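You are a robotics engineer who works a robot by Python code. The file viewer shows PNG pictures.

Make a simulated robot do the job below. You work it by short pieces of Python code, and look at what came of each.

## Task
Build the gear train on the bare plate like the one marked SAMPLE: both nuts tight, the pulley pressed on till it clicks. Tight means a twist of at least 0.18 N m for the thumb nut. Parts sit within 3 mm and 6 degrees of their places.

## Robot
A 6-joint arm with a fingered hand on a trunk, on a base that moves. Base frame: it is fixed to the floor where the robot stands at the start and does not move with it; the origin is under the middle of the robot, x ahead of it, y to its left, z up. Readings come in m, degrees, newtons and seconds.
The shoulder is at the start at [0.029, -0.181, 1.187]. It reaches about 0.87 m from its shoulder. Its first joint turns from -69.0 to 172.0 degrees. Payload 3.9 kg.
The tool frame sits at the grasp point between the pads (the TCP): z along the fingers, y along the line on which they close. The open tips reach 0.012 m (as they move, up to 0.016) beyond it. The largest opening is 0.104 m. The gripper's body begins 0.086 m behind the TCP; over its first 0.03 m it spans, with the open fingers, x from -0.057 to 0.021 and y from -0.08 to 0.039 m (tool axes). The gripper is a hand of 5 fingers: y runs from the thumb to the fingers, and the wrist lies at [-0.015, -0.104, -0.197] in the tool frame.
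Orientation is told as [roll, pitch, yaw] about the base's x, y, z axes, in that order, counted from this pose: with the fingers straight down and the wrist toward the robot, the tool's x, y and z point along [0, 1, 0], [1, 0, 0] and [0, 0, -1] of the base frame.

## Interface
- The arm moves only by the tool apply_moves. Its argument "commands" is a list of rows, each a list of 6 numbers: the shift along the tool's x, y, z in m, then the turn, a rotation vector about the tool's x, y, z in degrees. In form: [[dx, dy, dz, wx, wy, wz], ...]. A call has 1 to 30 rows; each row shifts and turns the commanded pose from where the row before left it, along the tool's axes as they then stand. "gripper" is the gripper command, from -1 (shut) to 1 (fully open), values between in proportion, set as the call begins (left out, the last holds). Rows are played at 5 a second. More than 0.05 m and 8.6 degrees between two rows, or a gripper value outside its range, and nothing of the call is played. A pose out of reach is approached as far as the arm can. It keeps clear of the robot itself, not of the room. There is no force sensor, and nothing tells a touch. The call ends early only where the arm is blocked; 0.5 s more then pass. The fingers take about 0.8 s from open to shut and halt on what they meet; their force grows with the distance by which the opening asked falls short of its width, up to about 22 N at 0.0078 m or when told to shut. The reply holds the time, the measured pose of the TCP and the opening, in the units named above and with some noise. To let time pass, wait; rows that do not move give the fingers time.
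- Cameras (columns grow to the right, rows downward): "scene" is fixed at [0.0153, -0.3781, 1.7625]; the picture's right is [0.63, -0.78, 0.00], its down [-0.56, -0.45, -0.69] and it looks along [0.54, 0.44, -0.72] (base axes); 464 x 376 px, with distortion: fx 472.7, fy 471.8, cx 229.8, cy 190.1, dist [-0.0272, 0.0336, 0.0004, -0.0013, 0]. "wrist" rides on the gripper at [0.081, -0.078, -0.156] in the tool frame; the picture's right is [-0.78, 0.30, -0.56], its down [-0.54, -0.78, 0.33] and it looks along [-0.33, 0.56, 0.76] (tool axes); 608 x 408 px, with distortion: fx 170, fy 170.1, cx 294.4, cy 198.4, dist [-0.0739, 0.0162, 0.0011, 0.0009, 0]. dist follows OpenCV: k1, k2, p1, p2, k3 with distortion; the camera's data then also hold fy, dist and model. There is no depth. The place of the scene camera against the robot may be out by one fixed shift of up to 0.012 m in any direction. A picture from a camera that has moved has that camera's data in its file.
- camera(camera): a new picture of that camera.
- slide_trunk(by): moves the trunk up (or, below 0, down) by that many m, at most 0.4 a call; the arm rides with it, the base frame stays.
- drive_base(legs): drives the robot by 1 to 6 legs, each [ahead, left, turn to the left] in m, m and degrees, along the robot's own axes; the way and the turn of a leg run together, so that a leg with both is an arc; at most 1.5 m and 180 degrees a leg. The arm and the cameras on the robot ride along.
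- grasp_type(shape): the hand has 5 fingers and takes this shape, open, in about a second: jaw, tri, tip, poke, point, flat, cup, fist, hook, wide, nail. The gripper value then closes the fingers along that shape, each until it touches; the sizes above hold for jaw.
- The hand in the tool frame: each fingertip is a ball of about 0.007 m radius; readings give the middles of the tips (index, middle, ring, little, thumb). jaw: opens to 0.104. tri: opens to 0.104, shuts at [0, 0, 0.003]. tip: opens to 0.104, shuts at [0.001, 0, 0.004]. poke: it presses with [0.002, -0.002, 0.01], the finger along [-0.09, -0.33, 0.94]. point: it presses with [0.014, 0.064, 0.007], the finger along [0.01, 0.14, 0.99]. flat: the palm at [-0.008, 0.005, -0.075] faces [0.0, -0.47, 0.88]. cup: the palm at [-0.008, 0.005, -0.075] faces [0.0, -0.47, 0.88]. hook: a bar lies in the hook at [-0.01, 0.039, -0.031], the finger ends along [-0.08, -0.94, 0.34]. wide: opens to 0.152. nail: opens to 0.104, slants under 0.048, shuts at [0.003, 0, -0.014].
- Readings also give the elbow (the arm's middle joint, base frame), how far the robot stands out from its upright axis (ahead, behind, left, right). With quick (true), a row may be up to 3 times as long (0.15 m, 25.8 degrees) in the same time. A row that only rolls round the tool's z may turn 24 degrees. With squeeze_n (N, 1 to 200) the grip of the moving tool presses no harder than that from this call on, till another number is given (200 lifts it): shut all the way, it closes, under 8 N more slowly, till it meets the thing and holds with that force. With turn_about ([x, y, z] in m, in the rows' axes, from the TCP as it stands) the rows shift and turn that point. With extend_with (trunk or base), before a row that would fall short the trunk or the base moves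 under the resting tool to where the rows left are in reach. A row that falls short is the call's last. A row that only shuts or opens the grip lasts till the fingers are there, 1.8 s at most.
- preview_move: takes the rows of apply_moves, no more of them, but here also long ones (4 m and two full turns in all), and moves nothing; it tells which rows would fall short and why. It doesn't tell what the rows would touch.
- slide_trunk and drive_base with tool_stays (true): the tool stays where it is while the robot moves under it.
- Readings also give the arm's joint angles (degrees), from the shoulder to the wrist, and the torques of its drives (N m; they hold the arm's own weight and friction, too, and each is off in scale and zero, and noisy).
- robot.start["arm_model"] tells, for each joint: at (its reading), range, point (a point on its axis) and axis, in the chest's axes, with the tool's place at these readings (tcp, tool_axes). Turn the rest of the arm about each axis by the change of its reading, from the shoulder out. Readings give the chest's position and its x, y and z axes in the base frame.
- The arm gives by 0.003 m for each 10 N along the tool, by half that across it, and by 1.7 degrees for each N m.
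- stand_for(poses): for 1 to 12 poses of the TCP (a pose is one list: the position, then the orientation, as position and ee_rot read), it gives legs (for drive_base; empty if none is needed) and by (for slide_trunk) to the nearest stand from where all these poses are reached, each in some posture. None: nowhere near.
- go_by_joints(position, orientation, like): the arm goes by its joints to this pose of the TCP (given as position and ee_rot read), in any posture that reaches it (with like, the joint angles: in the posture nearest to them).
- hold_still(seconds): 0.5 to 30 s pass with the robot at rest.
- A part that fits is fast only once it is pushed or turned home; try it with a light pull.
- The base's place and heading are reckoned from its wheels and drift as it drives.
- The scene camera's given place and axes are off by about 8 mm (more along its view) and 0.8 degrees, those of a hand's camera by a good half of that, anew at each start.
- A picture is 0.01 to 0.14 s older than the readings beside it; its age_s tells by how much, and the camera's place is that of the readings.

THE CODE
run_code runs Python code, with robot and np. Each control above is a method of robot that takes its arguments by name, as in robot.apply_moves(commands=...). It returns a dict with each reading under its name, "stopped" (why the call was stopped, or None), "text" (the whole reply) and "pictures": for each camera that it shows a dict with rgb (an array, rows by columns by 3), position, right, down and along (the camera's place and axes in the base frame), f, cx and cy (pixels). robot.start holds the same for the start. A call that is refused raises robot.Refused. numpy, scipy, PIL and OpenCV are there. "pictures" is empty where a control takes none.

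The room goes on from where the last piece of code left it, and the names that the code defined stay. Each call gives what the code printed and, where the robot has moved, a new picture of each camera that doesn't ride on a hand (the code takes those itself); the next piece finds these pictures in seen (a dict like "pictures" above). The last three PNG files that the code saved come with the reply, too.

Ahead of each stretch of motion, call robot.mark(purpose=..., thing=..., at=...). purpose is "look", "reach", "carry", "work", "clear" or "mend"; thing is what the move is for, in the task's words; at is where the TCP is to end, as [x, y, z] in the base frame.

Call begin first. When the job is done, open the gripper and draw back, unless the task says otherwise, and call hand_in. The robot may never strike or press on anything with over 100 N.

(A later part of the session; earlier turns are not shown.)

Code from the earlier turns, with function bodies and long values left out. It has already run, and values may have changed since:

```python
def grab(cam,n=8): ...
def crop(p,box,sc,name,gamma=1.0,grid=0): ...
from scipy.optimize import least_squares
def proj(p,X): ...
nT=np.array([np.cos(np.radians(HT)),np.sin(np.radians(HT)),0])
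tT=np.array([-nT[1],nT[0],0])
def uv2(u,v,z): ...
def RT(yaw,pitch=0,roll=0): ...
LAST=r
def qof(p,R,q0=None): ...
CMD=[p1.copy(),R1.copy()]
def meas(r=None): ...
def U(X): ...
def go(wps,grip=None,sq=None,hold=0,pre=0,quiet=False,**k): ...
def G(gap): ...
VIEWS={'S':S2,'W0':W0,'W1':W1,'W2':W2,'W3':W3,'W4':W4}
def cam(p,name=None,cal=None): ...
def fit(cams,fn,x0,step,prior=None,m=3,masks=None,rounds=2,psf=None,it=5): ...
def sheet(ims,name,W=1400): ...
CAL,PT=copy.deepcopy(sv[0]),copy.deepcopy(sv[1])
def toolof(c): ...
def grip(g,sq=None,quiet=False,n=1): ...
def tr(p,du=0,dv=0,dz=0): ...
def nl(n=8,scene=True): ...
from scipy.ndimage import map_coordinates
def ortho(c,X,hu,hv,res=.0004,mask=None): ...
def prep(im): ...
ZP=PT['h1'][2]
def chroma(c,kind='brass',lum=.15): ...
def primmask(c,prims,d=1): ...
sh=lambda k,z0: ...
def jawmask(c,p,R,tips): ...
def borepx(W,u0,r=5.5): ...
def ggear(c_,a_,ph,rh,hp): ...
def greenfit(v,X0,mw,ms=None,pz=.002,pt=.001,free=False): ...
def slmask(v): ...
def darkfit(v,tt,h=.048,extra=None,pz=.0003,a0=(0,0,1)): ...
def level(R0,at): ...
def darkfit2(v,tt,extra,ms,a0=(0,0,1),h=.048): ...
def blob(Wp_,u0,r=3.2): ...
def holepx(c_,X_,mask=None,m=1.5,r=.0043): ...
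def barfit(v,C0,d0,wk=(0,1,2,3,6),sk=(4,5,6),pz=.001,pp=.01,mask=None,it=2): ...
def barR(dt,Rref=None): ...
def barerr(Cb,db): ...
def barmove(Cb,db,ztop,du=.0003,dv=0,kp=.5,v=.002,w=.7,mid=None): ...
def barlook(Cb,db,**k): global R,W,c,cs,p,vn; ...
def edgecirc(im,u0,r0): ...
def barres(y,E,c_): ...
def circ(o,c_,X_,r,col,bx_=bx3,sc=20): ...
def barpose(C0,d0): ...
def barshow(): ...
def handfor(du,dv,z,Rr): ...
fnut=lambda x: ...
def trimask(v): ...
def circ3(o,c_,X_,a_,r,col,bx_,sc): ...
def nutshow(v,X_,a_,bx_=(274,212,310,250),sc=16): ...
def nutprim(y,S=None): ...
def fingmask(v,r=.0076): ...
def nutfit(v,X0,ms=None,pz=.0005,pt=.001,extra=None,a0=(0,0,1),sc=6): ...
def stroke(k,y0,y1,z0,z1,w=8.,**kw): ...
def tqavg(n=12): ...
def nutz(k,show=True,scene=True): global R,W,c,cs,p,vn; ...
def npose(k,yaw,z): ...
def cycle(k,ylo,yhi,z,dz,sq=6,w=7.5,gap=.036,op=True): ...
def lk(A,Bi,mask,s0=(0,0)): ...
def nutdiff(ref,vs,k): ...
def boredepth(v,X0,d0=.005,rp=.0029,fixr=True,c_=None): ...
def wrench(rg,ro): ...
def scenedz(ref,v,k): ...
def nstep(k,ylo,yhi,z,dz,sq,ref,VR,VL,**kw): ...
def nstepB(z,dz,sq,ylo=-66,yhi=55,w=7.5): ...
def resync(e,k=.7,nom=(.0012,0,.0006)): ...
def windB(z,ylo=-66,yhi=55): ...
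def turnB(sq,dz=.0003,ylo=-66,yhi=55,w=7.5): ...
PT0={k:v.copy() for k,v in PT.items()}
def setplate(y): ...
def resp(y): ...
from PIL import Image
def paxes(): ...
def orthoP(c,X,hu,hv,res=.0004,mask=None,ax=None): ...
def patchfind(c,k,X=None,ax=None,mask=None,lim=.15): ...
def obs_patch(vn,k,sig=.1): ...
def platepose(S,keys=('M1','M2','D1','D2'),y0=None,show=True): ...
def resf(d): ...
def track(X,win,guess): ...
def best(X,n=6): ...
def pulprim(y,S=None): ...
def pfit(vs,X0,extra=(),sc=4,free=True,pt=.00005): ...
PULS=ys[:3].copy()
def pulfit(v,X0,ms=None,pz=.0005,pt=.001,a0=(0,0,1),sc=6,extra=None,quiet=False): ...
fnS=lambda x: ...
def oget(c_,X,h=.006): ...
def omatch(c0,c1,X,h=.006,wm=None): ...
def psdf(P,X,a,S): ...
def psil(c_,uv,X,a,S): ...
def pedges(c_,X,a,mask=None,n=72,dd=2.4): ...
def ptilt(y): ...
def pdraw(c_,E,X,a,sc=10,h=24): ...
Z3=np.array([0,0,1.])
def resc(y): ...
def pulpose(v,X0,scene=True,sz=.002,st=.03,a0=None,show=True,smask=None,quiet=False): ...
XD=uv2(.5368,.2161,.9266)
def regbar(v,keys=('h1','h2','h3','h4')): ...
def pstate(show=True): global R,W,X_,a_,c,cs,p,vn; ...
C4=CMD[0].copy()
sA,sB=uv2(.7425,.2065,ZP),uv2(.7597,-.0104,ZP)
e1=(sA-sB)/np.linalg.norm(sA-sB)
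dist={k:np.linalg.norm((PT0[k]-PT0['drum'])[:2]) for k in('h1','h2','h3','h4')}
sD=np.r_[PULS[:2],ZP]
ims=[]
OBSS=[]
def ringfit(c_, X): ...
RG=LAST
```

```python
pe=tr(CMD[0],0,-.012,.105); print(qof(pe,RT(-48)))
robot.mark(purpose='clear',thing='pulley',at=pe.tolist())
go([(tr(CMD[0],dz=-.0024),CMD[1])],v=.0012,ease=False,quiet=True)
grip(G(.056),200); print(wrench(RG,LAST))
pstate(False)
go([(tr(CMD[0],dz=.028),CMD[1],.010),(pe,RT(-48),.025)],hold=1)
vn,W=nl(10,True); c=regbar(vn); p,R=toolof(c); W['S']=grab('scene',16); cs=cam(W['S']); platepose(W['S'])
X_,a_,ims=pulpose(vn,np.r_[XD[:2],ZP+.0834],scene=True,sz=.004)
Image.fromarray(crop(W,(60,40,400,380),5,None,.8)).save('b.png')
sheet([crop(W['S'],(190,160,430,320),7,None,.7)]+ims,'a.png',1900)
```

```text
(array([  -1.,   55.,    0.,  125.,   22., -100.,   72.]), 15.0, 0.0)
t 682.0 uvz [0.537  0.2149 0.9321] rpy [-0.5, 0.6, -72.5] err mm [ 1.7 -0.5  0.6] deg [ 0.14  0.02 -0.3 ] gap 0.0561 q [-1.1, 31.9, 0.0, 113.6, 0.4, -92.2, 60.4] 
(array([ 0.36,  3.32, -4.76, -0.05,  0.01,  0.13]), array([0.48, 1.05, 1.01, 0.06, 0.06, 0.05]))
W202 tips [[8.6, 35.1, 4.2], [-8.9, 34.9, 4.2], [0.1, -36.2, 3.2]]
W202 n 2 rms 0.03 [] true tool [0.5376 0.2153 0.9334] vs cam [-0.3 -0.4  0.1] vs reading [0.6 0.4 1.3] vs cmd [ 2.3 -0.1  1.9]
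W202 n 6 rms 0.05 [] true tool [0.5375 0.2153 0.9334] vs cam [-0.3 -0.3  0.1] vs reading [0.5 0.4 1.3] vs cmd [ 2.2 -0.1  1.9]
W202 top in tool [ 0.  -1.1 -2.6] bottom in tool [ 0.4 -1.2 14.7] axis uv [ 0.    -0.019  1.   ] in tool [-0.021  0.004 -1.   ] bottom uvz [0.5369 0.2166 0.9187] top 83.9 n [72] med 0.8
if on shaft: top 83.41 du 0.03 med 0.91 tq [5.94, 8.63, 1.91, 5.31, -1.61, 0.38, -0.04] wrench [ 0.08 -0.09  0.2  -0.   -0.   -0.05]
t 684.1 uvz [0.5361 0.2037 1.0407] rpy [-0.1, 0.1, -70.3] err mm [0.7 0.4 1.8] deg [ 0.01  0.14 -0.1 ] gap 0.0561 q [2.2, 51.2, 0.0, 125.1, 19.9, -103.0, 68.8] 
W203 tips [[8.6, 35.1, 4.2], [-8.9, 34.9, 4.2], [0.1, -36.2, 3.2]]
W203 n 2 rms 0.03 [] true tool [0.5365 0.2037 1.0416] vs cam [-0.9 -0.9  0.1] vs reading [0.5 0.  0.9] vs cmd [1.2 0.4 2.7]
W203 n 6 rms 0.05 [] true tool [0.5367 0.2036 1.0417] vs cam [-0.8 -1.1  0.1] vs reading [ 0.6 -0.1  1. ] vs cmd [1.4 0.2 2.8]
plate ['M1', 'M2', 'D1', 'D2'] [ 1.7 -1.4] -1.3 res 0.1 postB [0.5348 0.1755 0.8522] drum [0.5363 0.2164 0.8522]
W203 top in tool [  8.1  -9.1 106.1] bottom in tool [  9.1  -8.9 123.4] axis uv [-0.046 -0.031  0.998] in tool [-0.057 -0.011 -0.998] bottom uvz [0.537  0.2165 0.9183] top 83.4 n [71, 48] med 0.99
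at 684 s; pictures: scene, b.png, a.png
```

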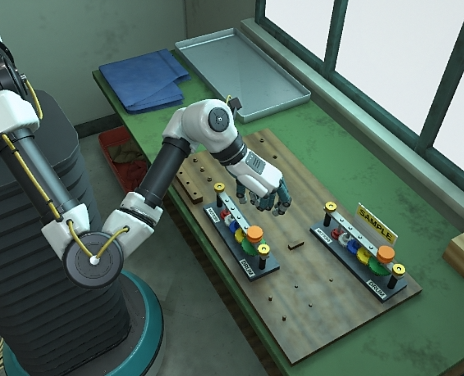

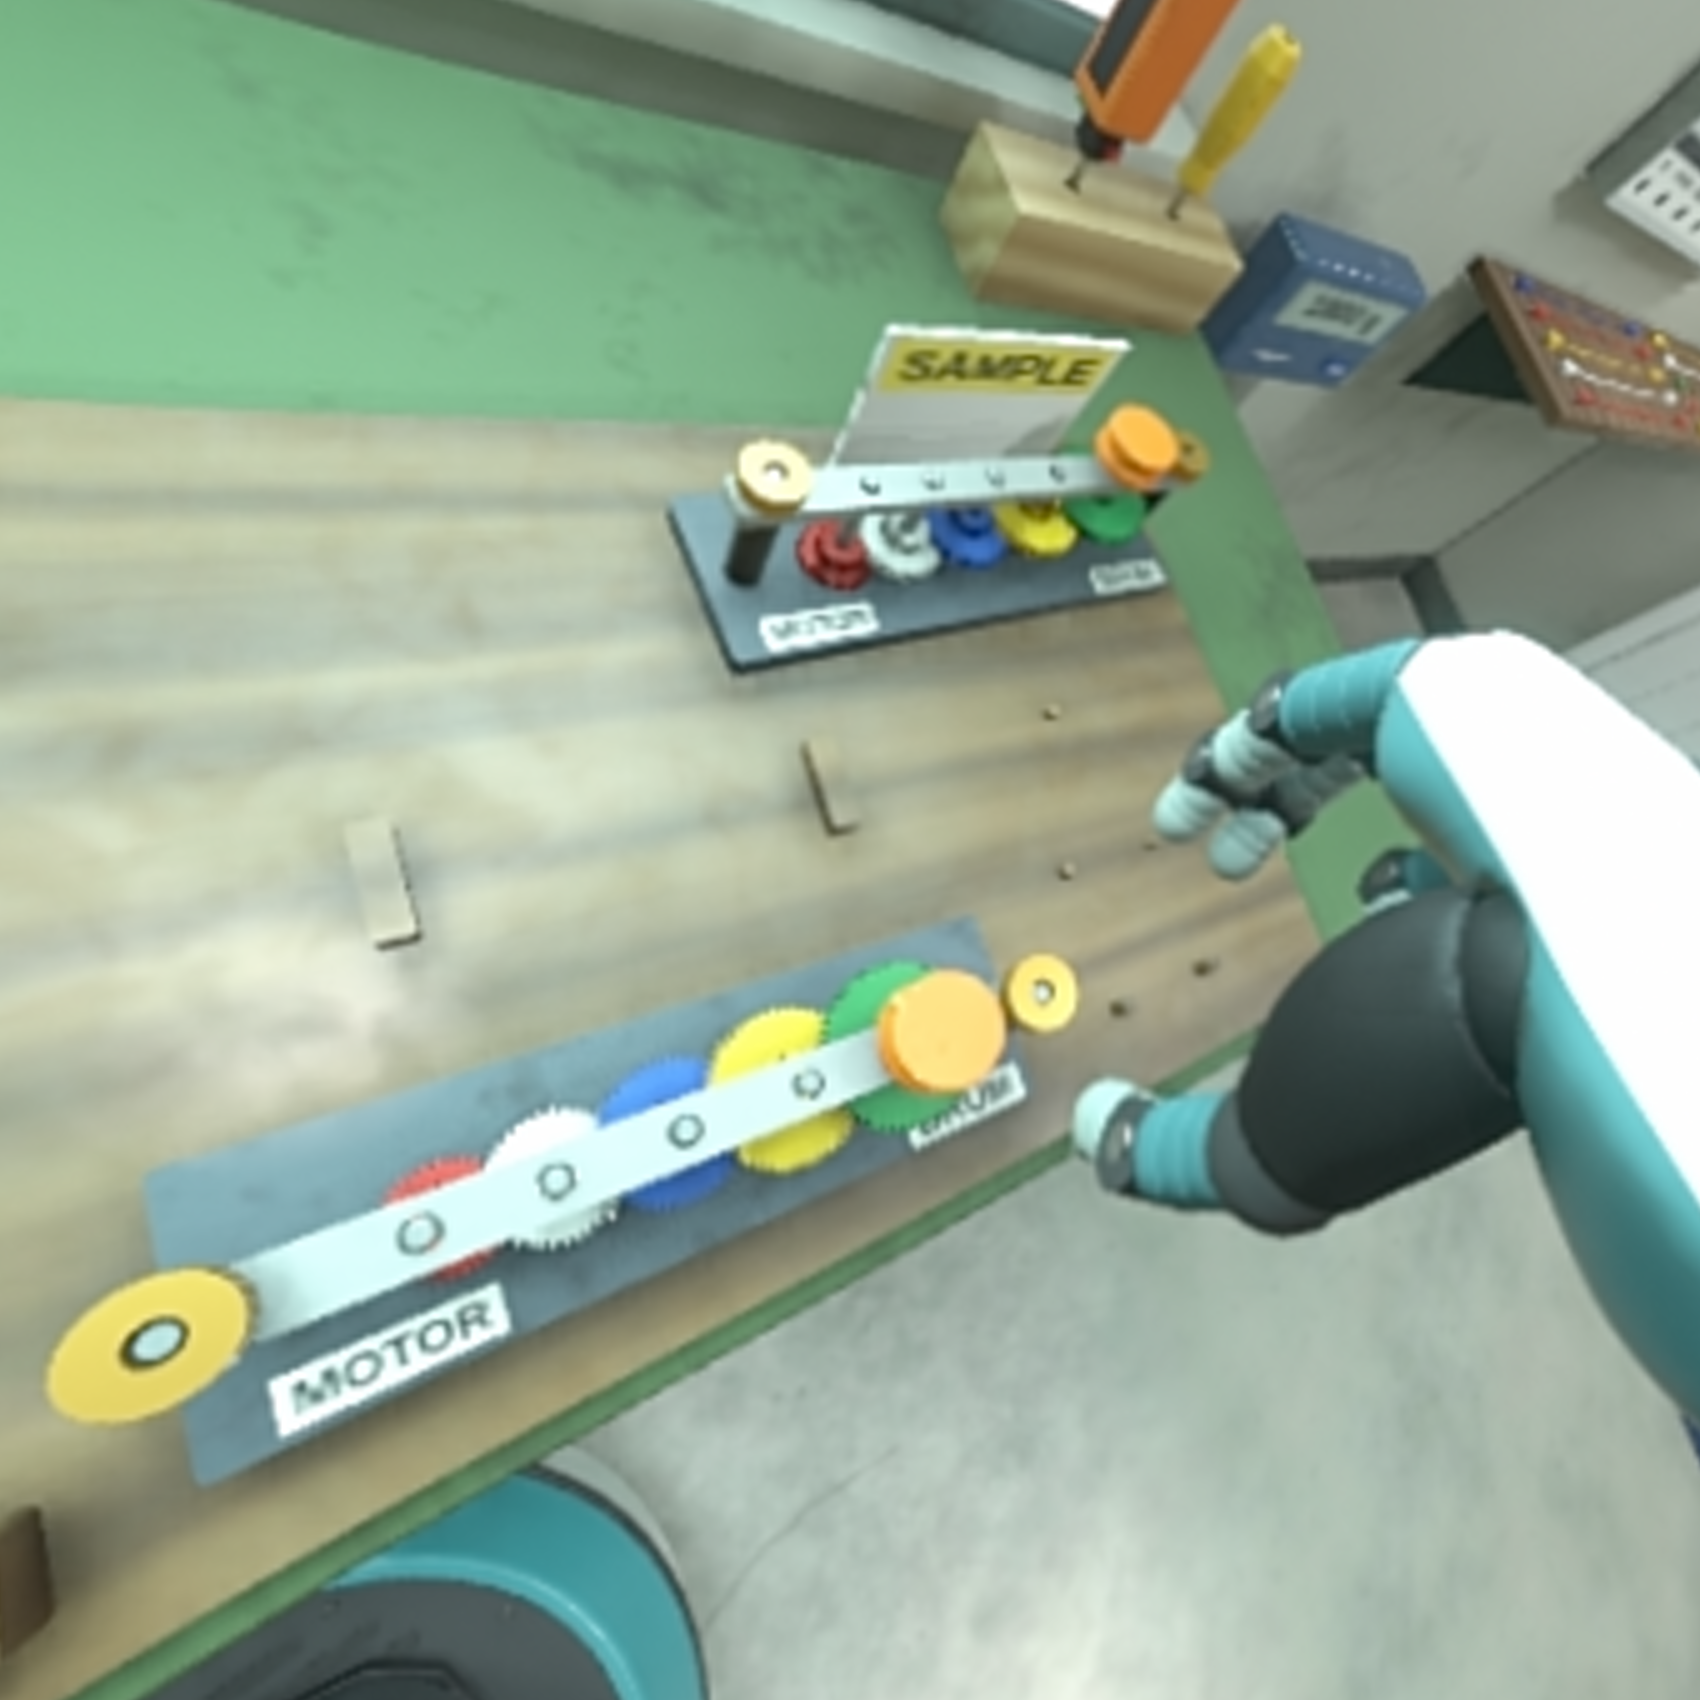

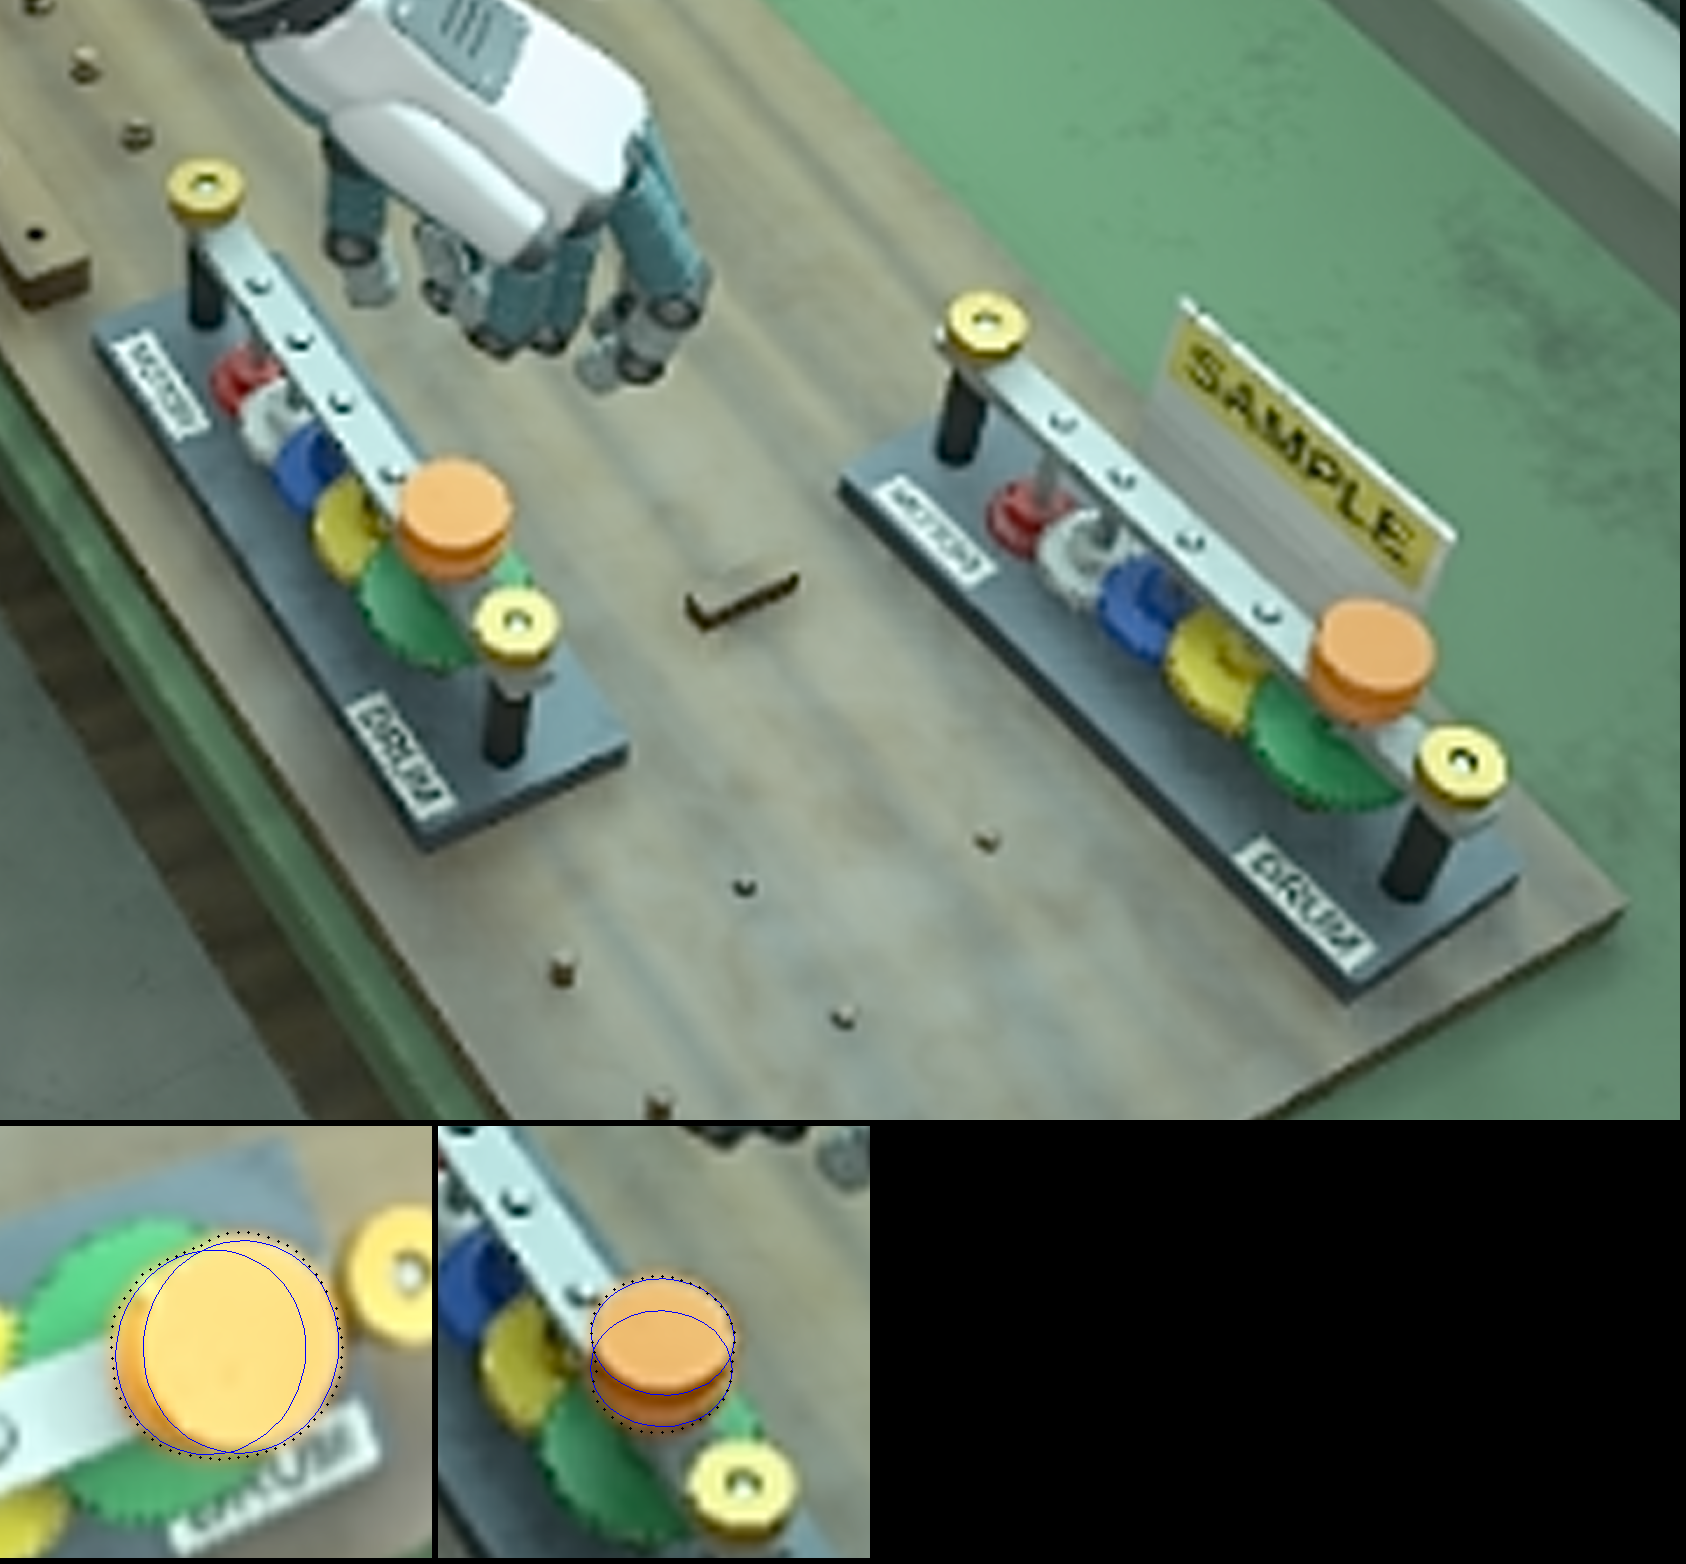

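```python
S1=W['S']; v0=[v for v in VIEWS if 'S' in VIEWS[v]][0]; S0=VIEWS[v0]['S']; print(v0)
def side(c_,A,B,res=.0002):
    e=(A-B)/np.linalg.norm(A-B); gs,gz=np.meshgrid(np.arange(.24,-.025,-res),np.arange(.105,-.035,-res)); P=B+gs[...,None]*e+gz[...,None]*Z3; uv=proj(c_,P.reshape(-1,3))
    im=np.stack([map_coordinates(c_['rgb'][...,k],[uv[:,1],uv[:,0]],order=3) for k in range(3)],-1).reshape(*gs.shape,3); return (np.clip(im/255,0,1)**.7*255).astype(np.uint8)
sheet([side(cs,PT['postA'],PT['postB']),side(cs,sA,sB)],'b.png',1400)
sheet([crop(S0,(0,0,464,376),2,None,.8),crop(S1,(0,0,464,376),2,None,.8)],'a.png',1900)
for k in('postA','postB'):
    y,s2,Ps,rms=fit([chroma(x,'c',.3) for x in(c,cs)],nutprim,[*tr(PT[k],dz=.0694),0,0],.0002,masks=[primmask(x,pulprim([*XD[:2],ZP+.083,0,0]),1) for x in(c,cs)],prior=[.003,.003,.003,.0001,.0001],rounds=3,m=2); print(k,'nut top',round((y[2]-ZP)*1e3,1),(U(y[:3]-PT[k])*1e3).round(1)[:2])
print(LAST['finger_gap'],U(meas()[0]))
```

```text
W5
postA nut top 70.0 [-0.2  0.1]
postB nut top 70.4 [ 0.5 -0.2]
0.0561 [0.5361 0.2037 1.0407]
at 684 s; pictures: b.png, a.png
```

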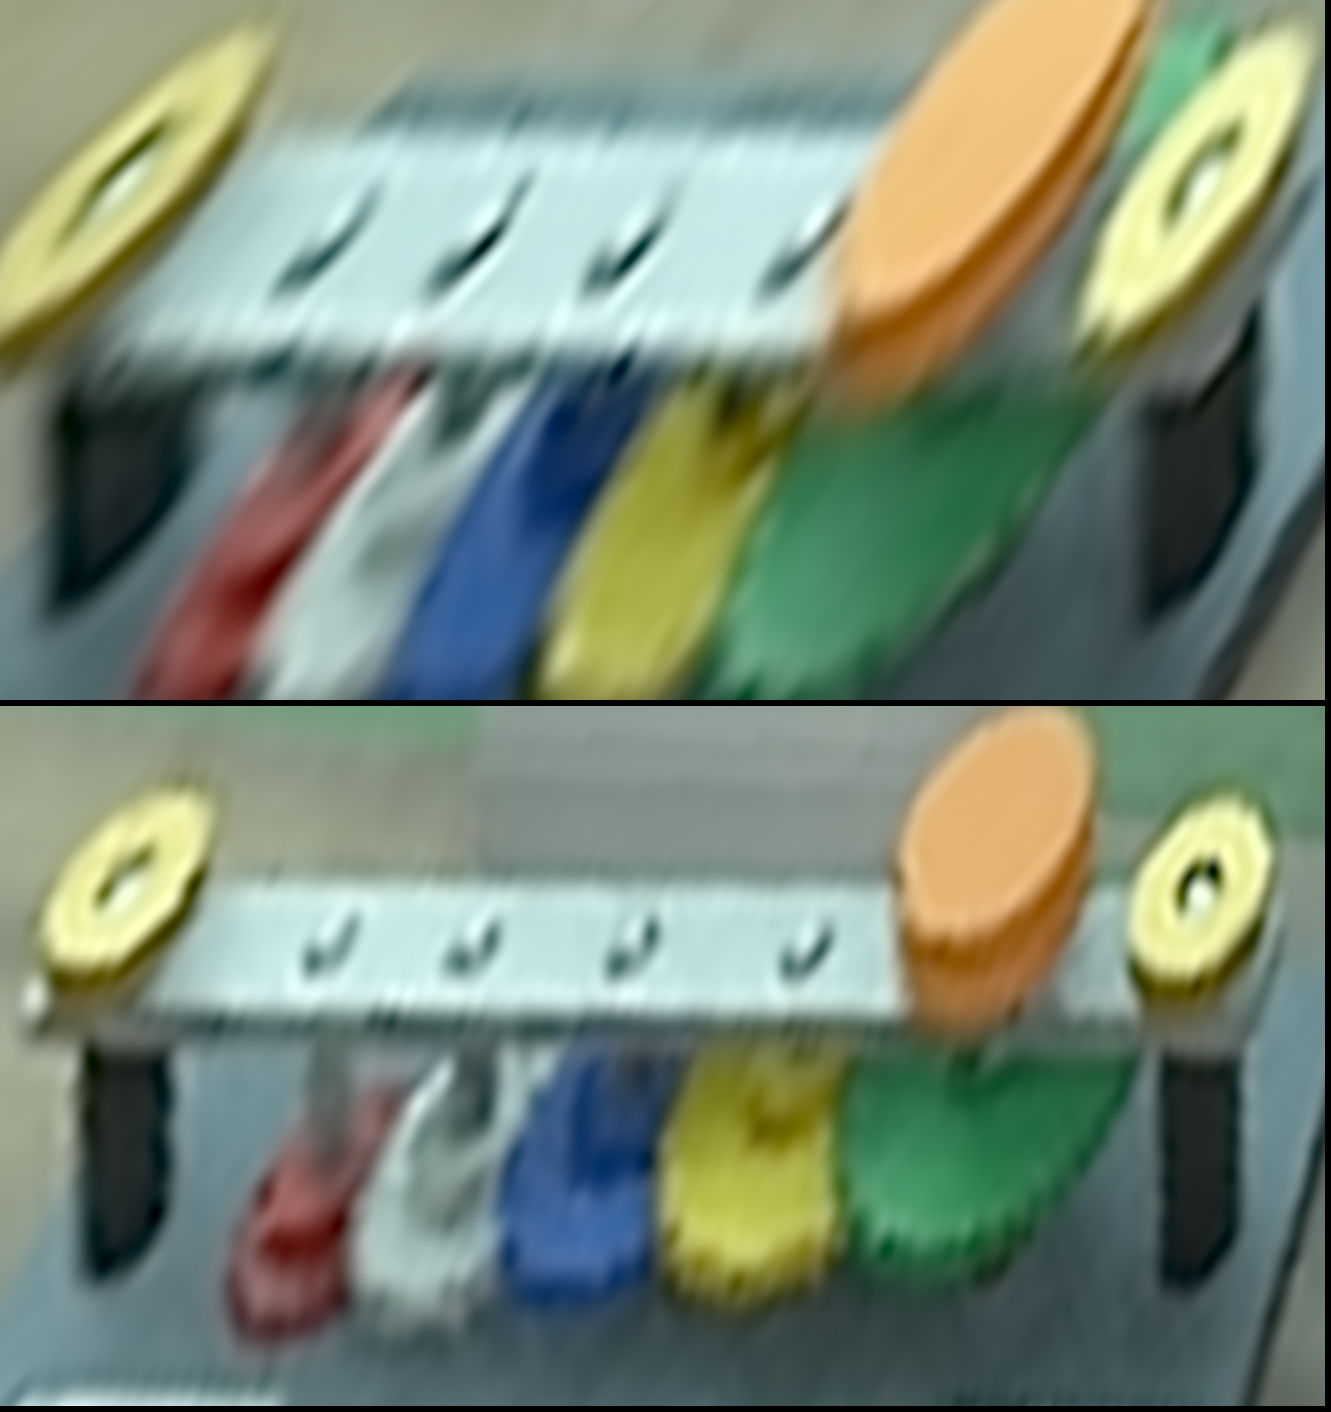

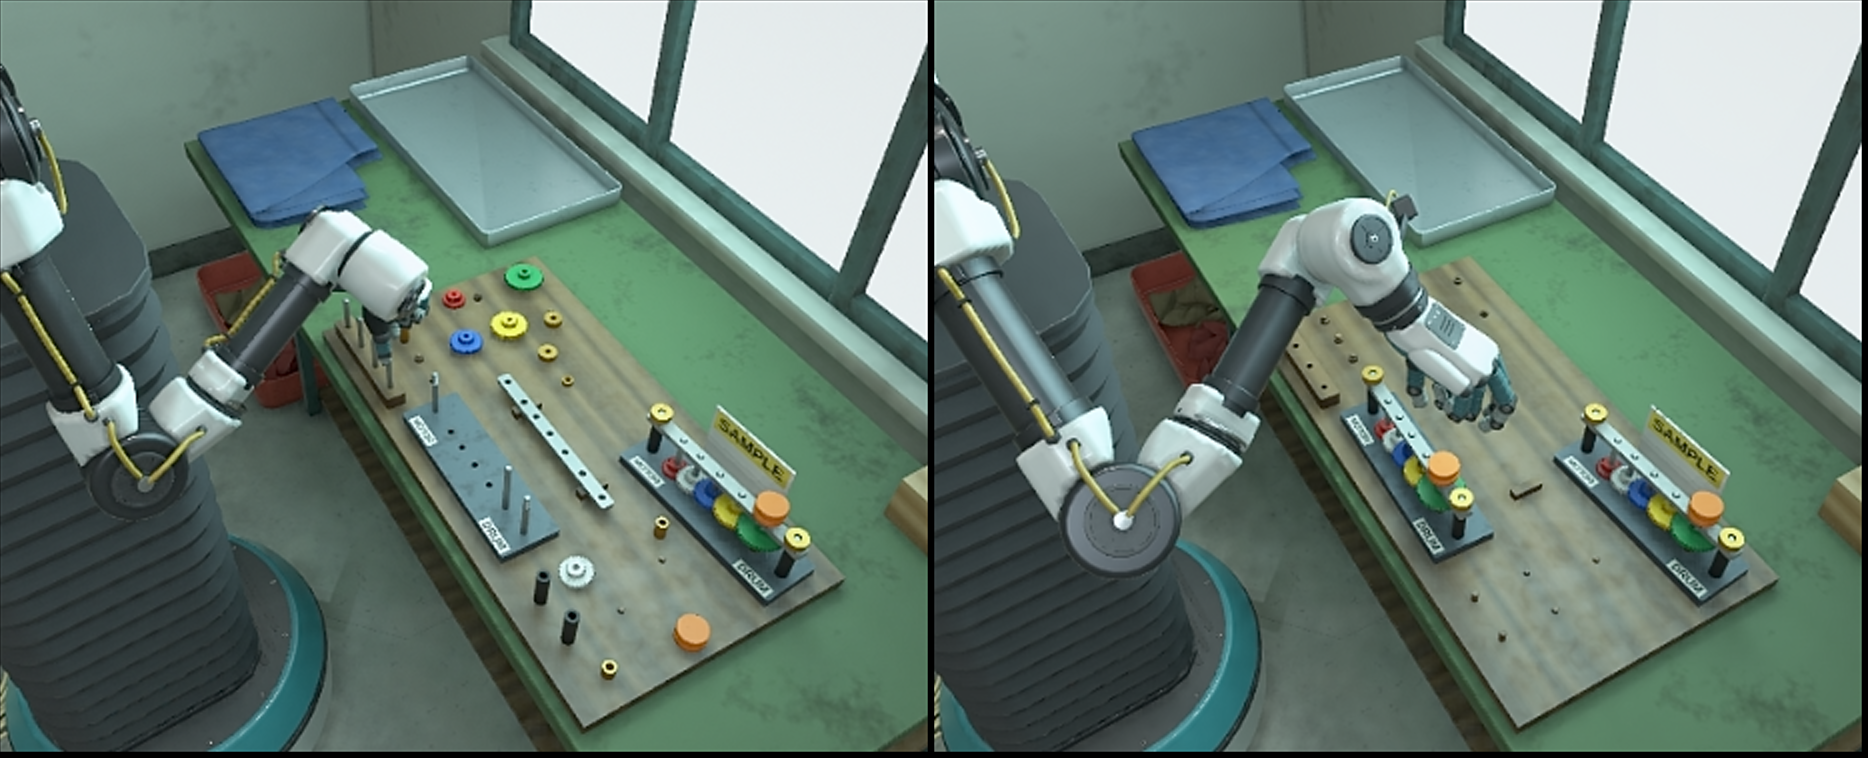

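Request:
hand_in()

```text
Handed in.
```

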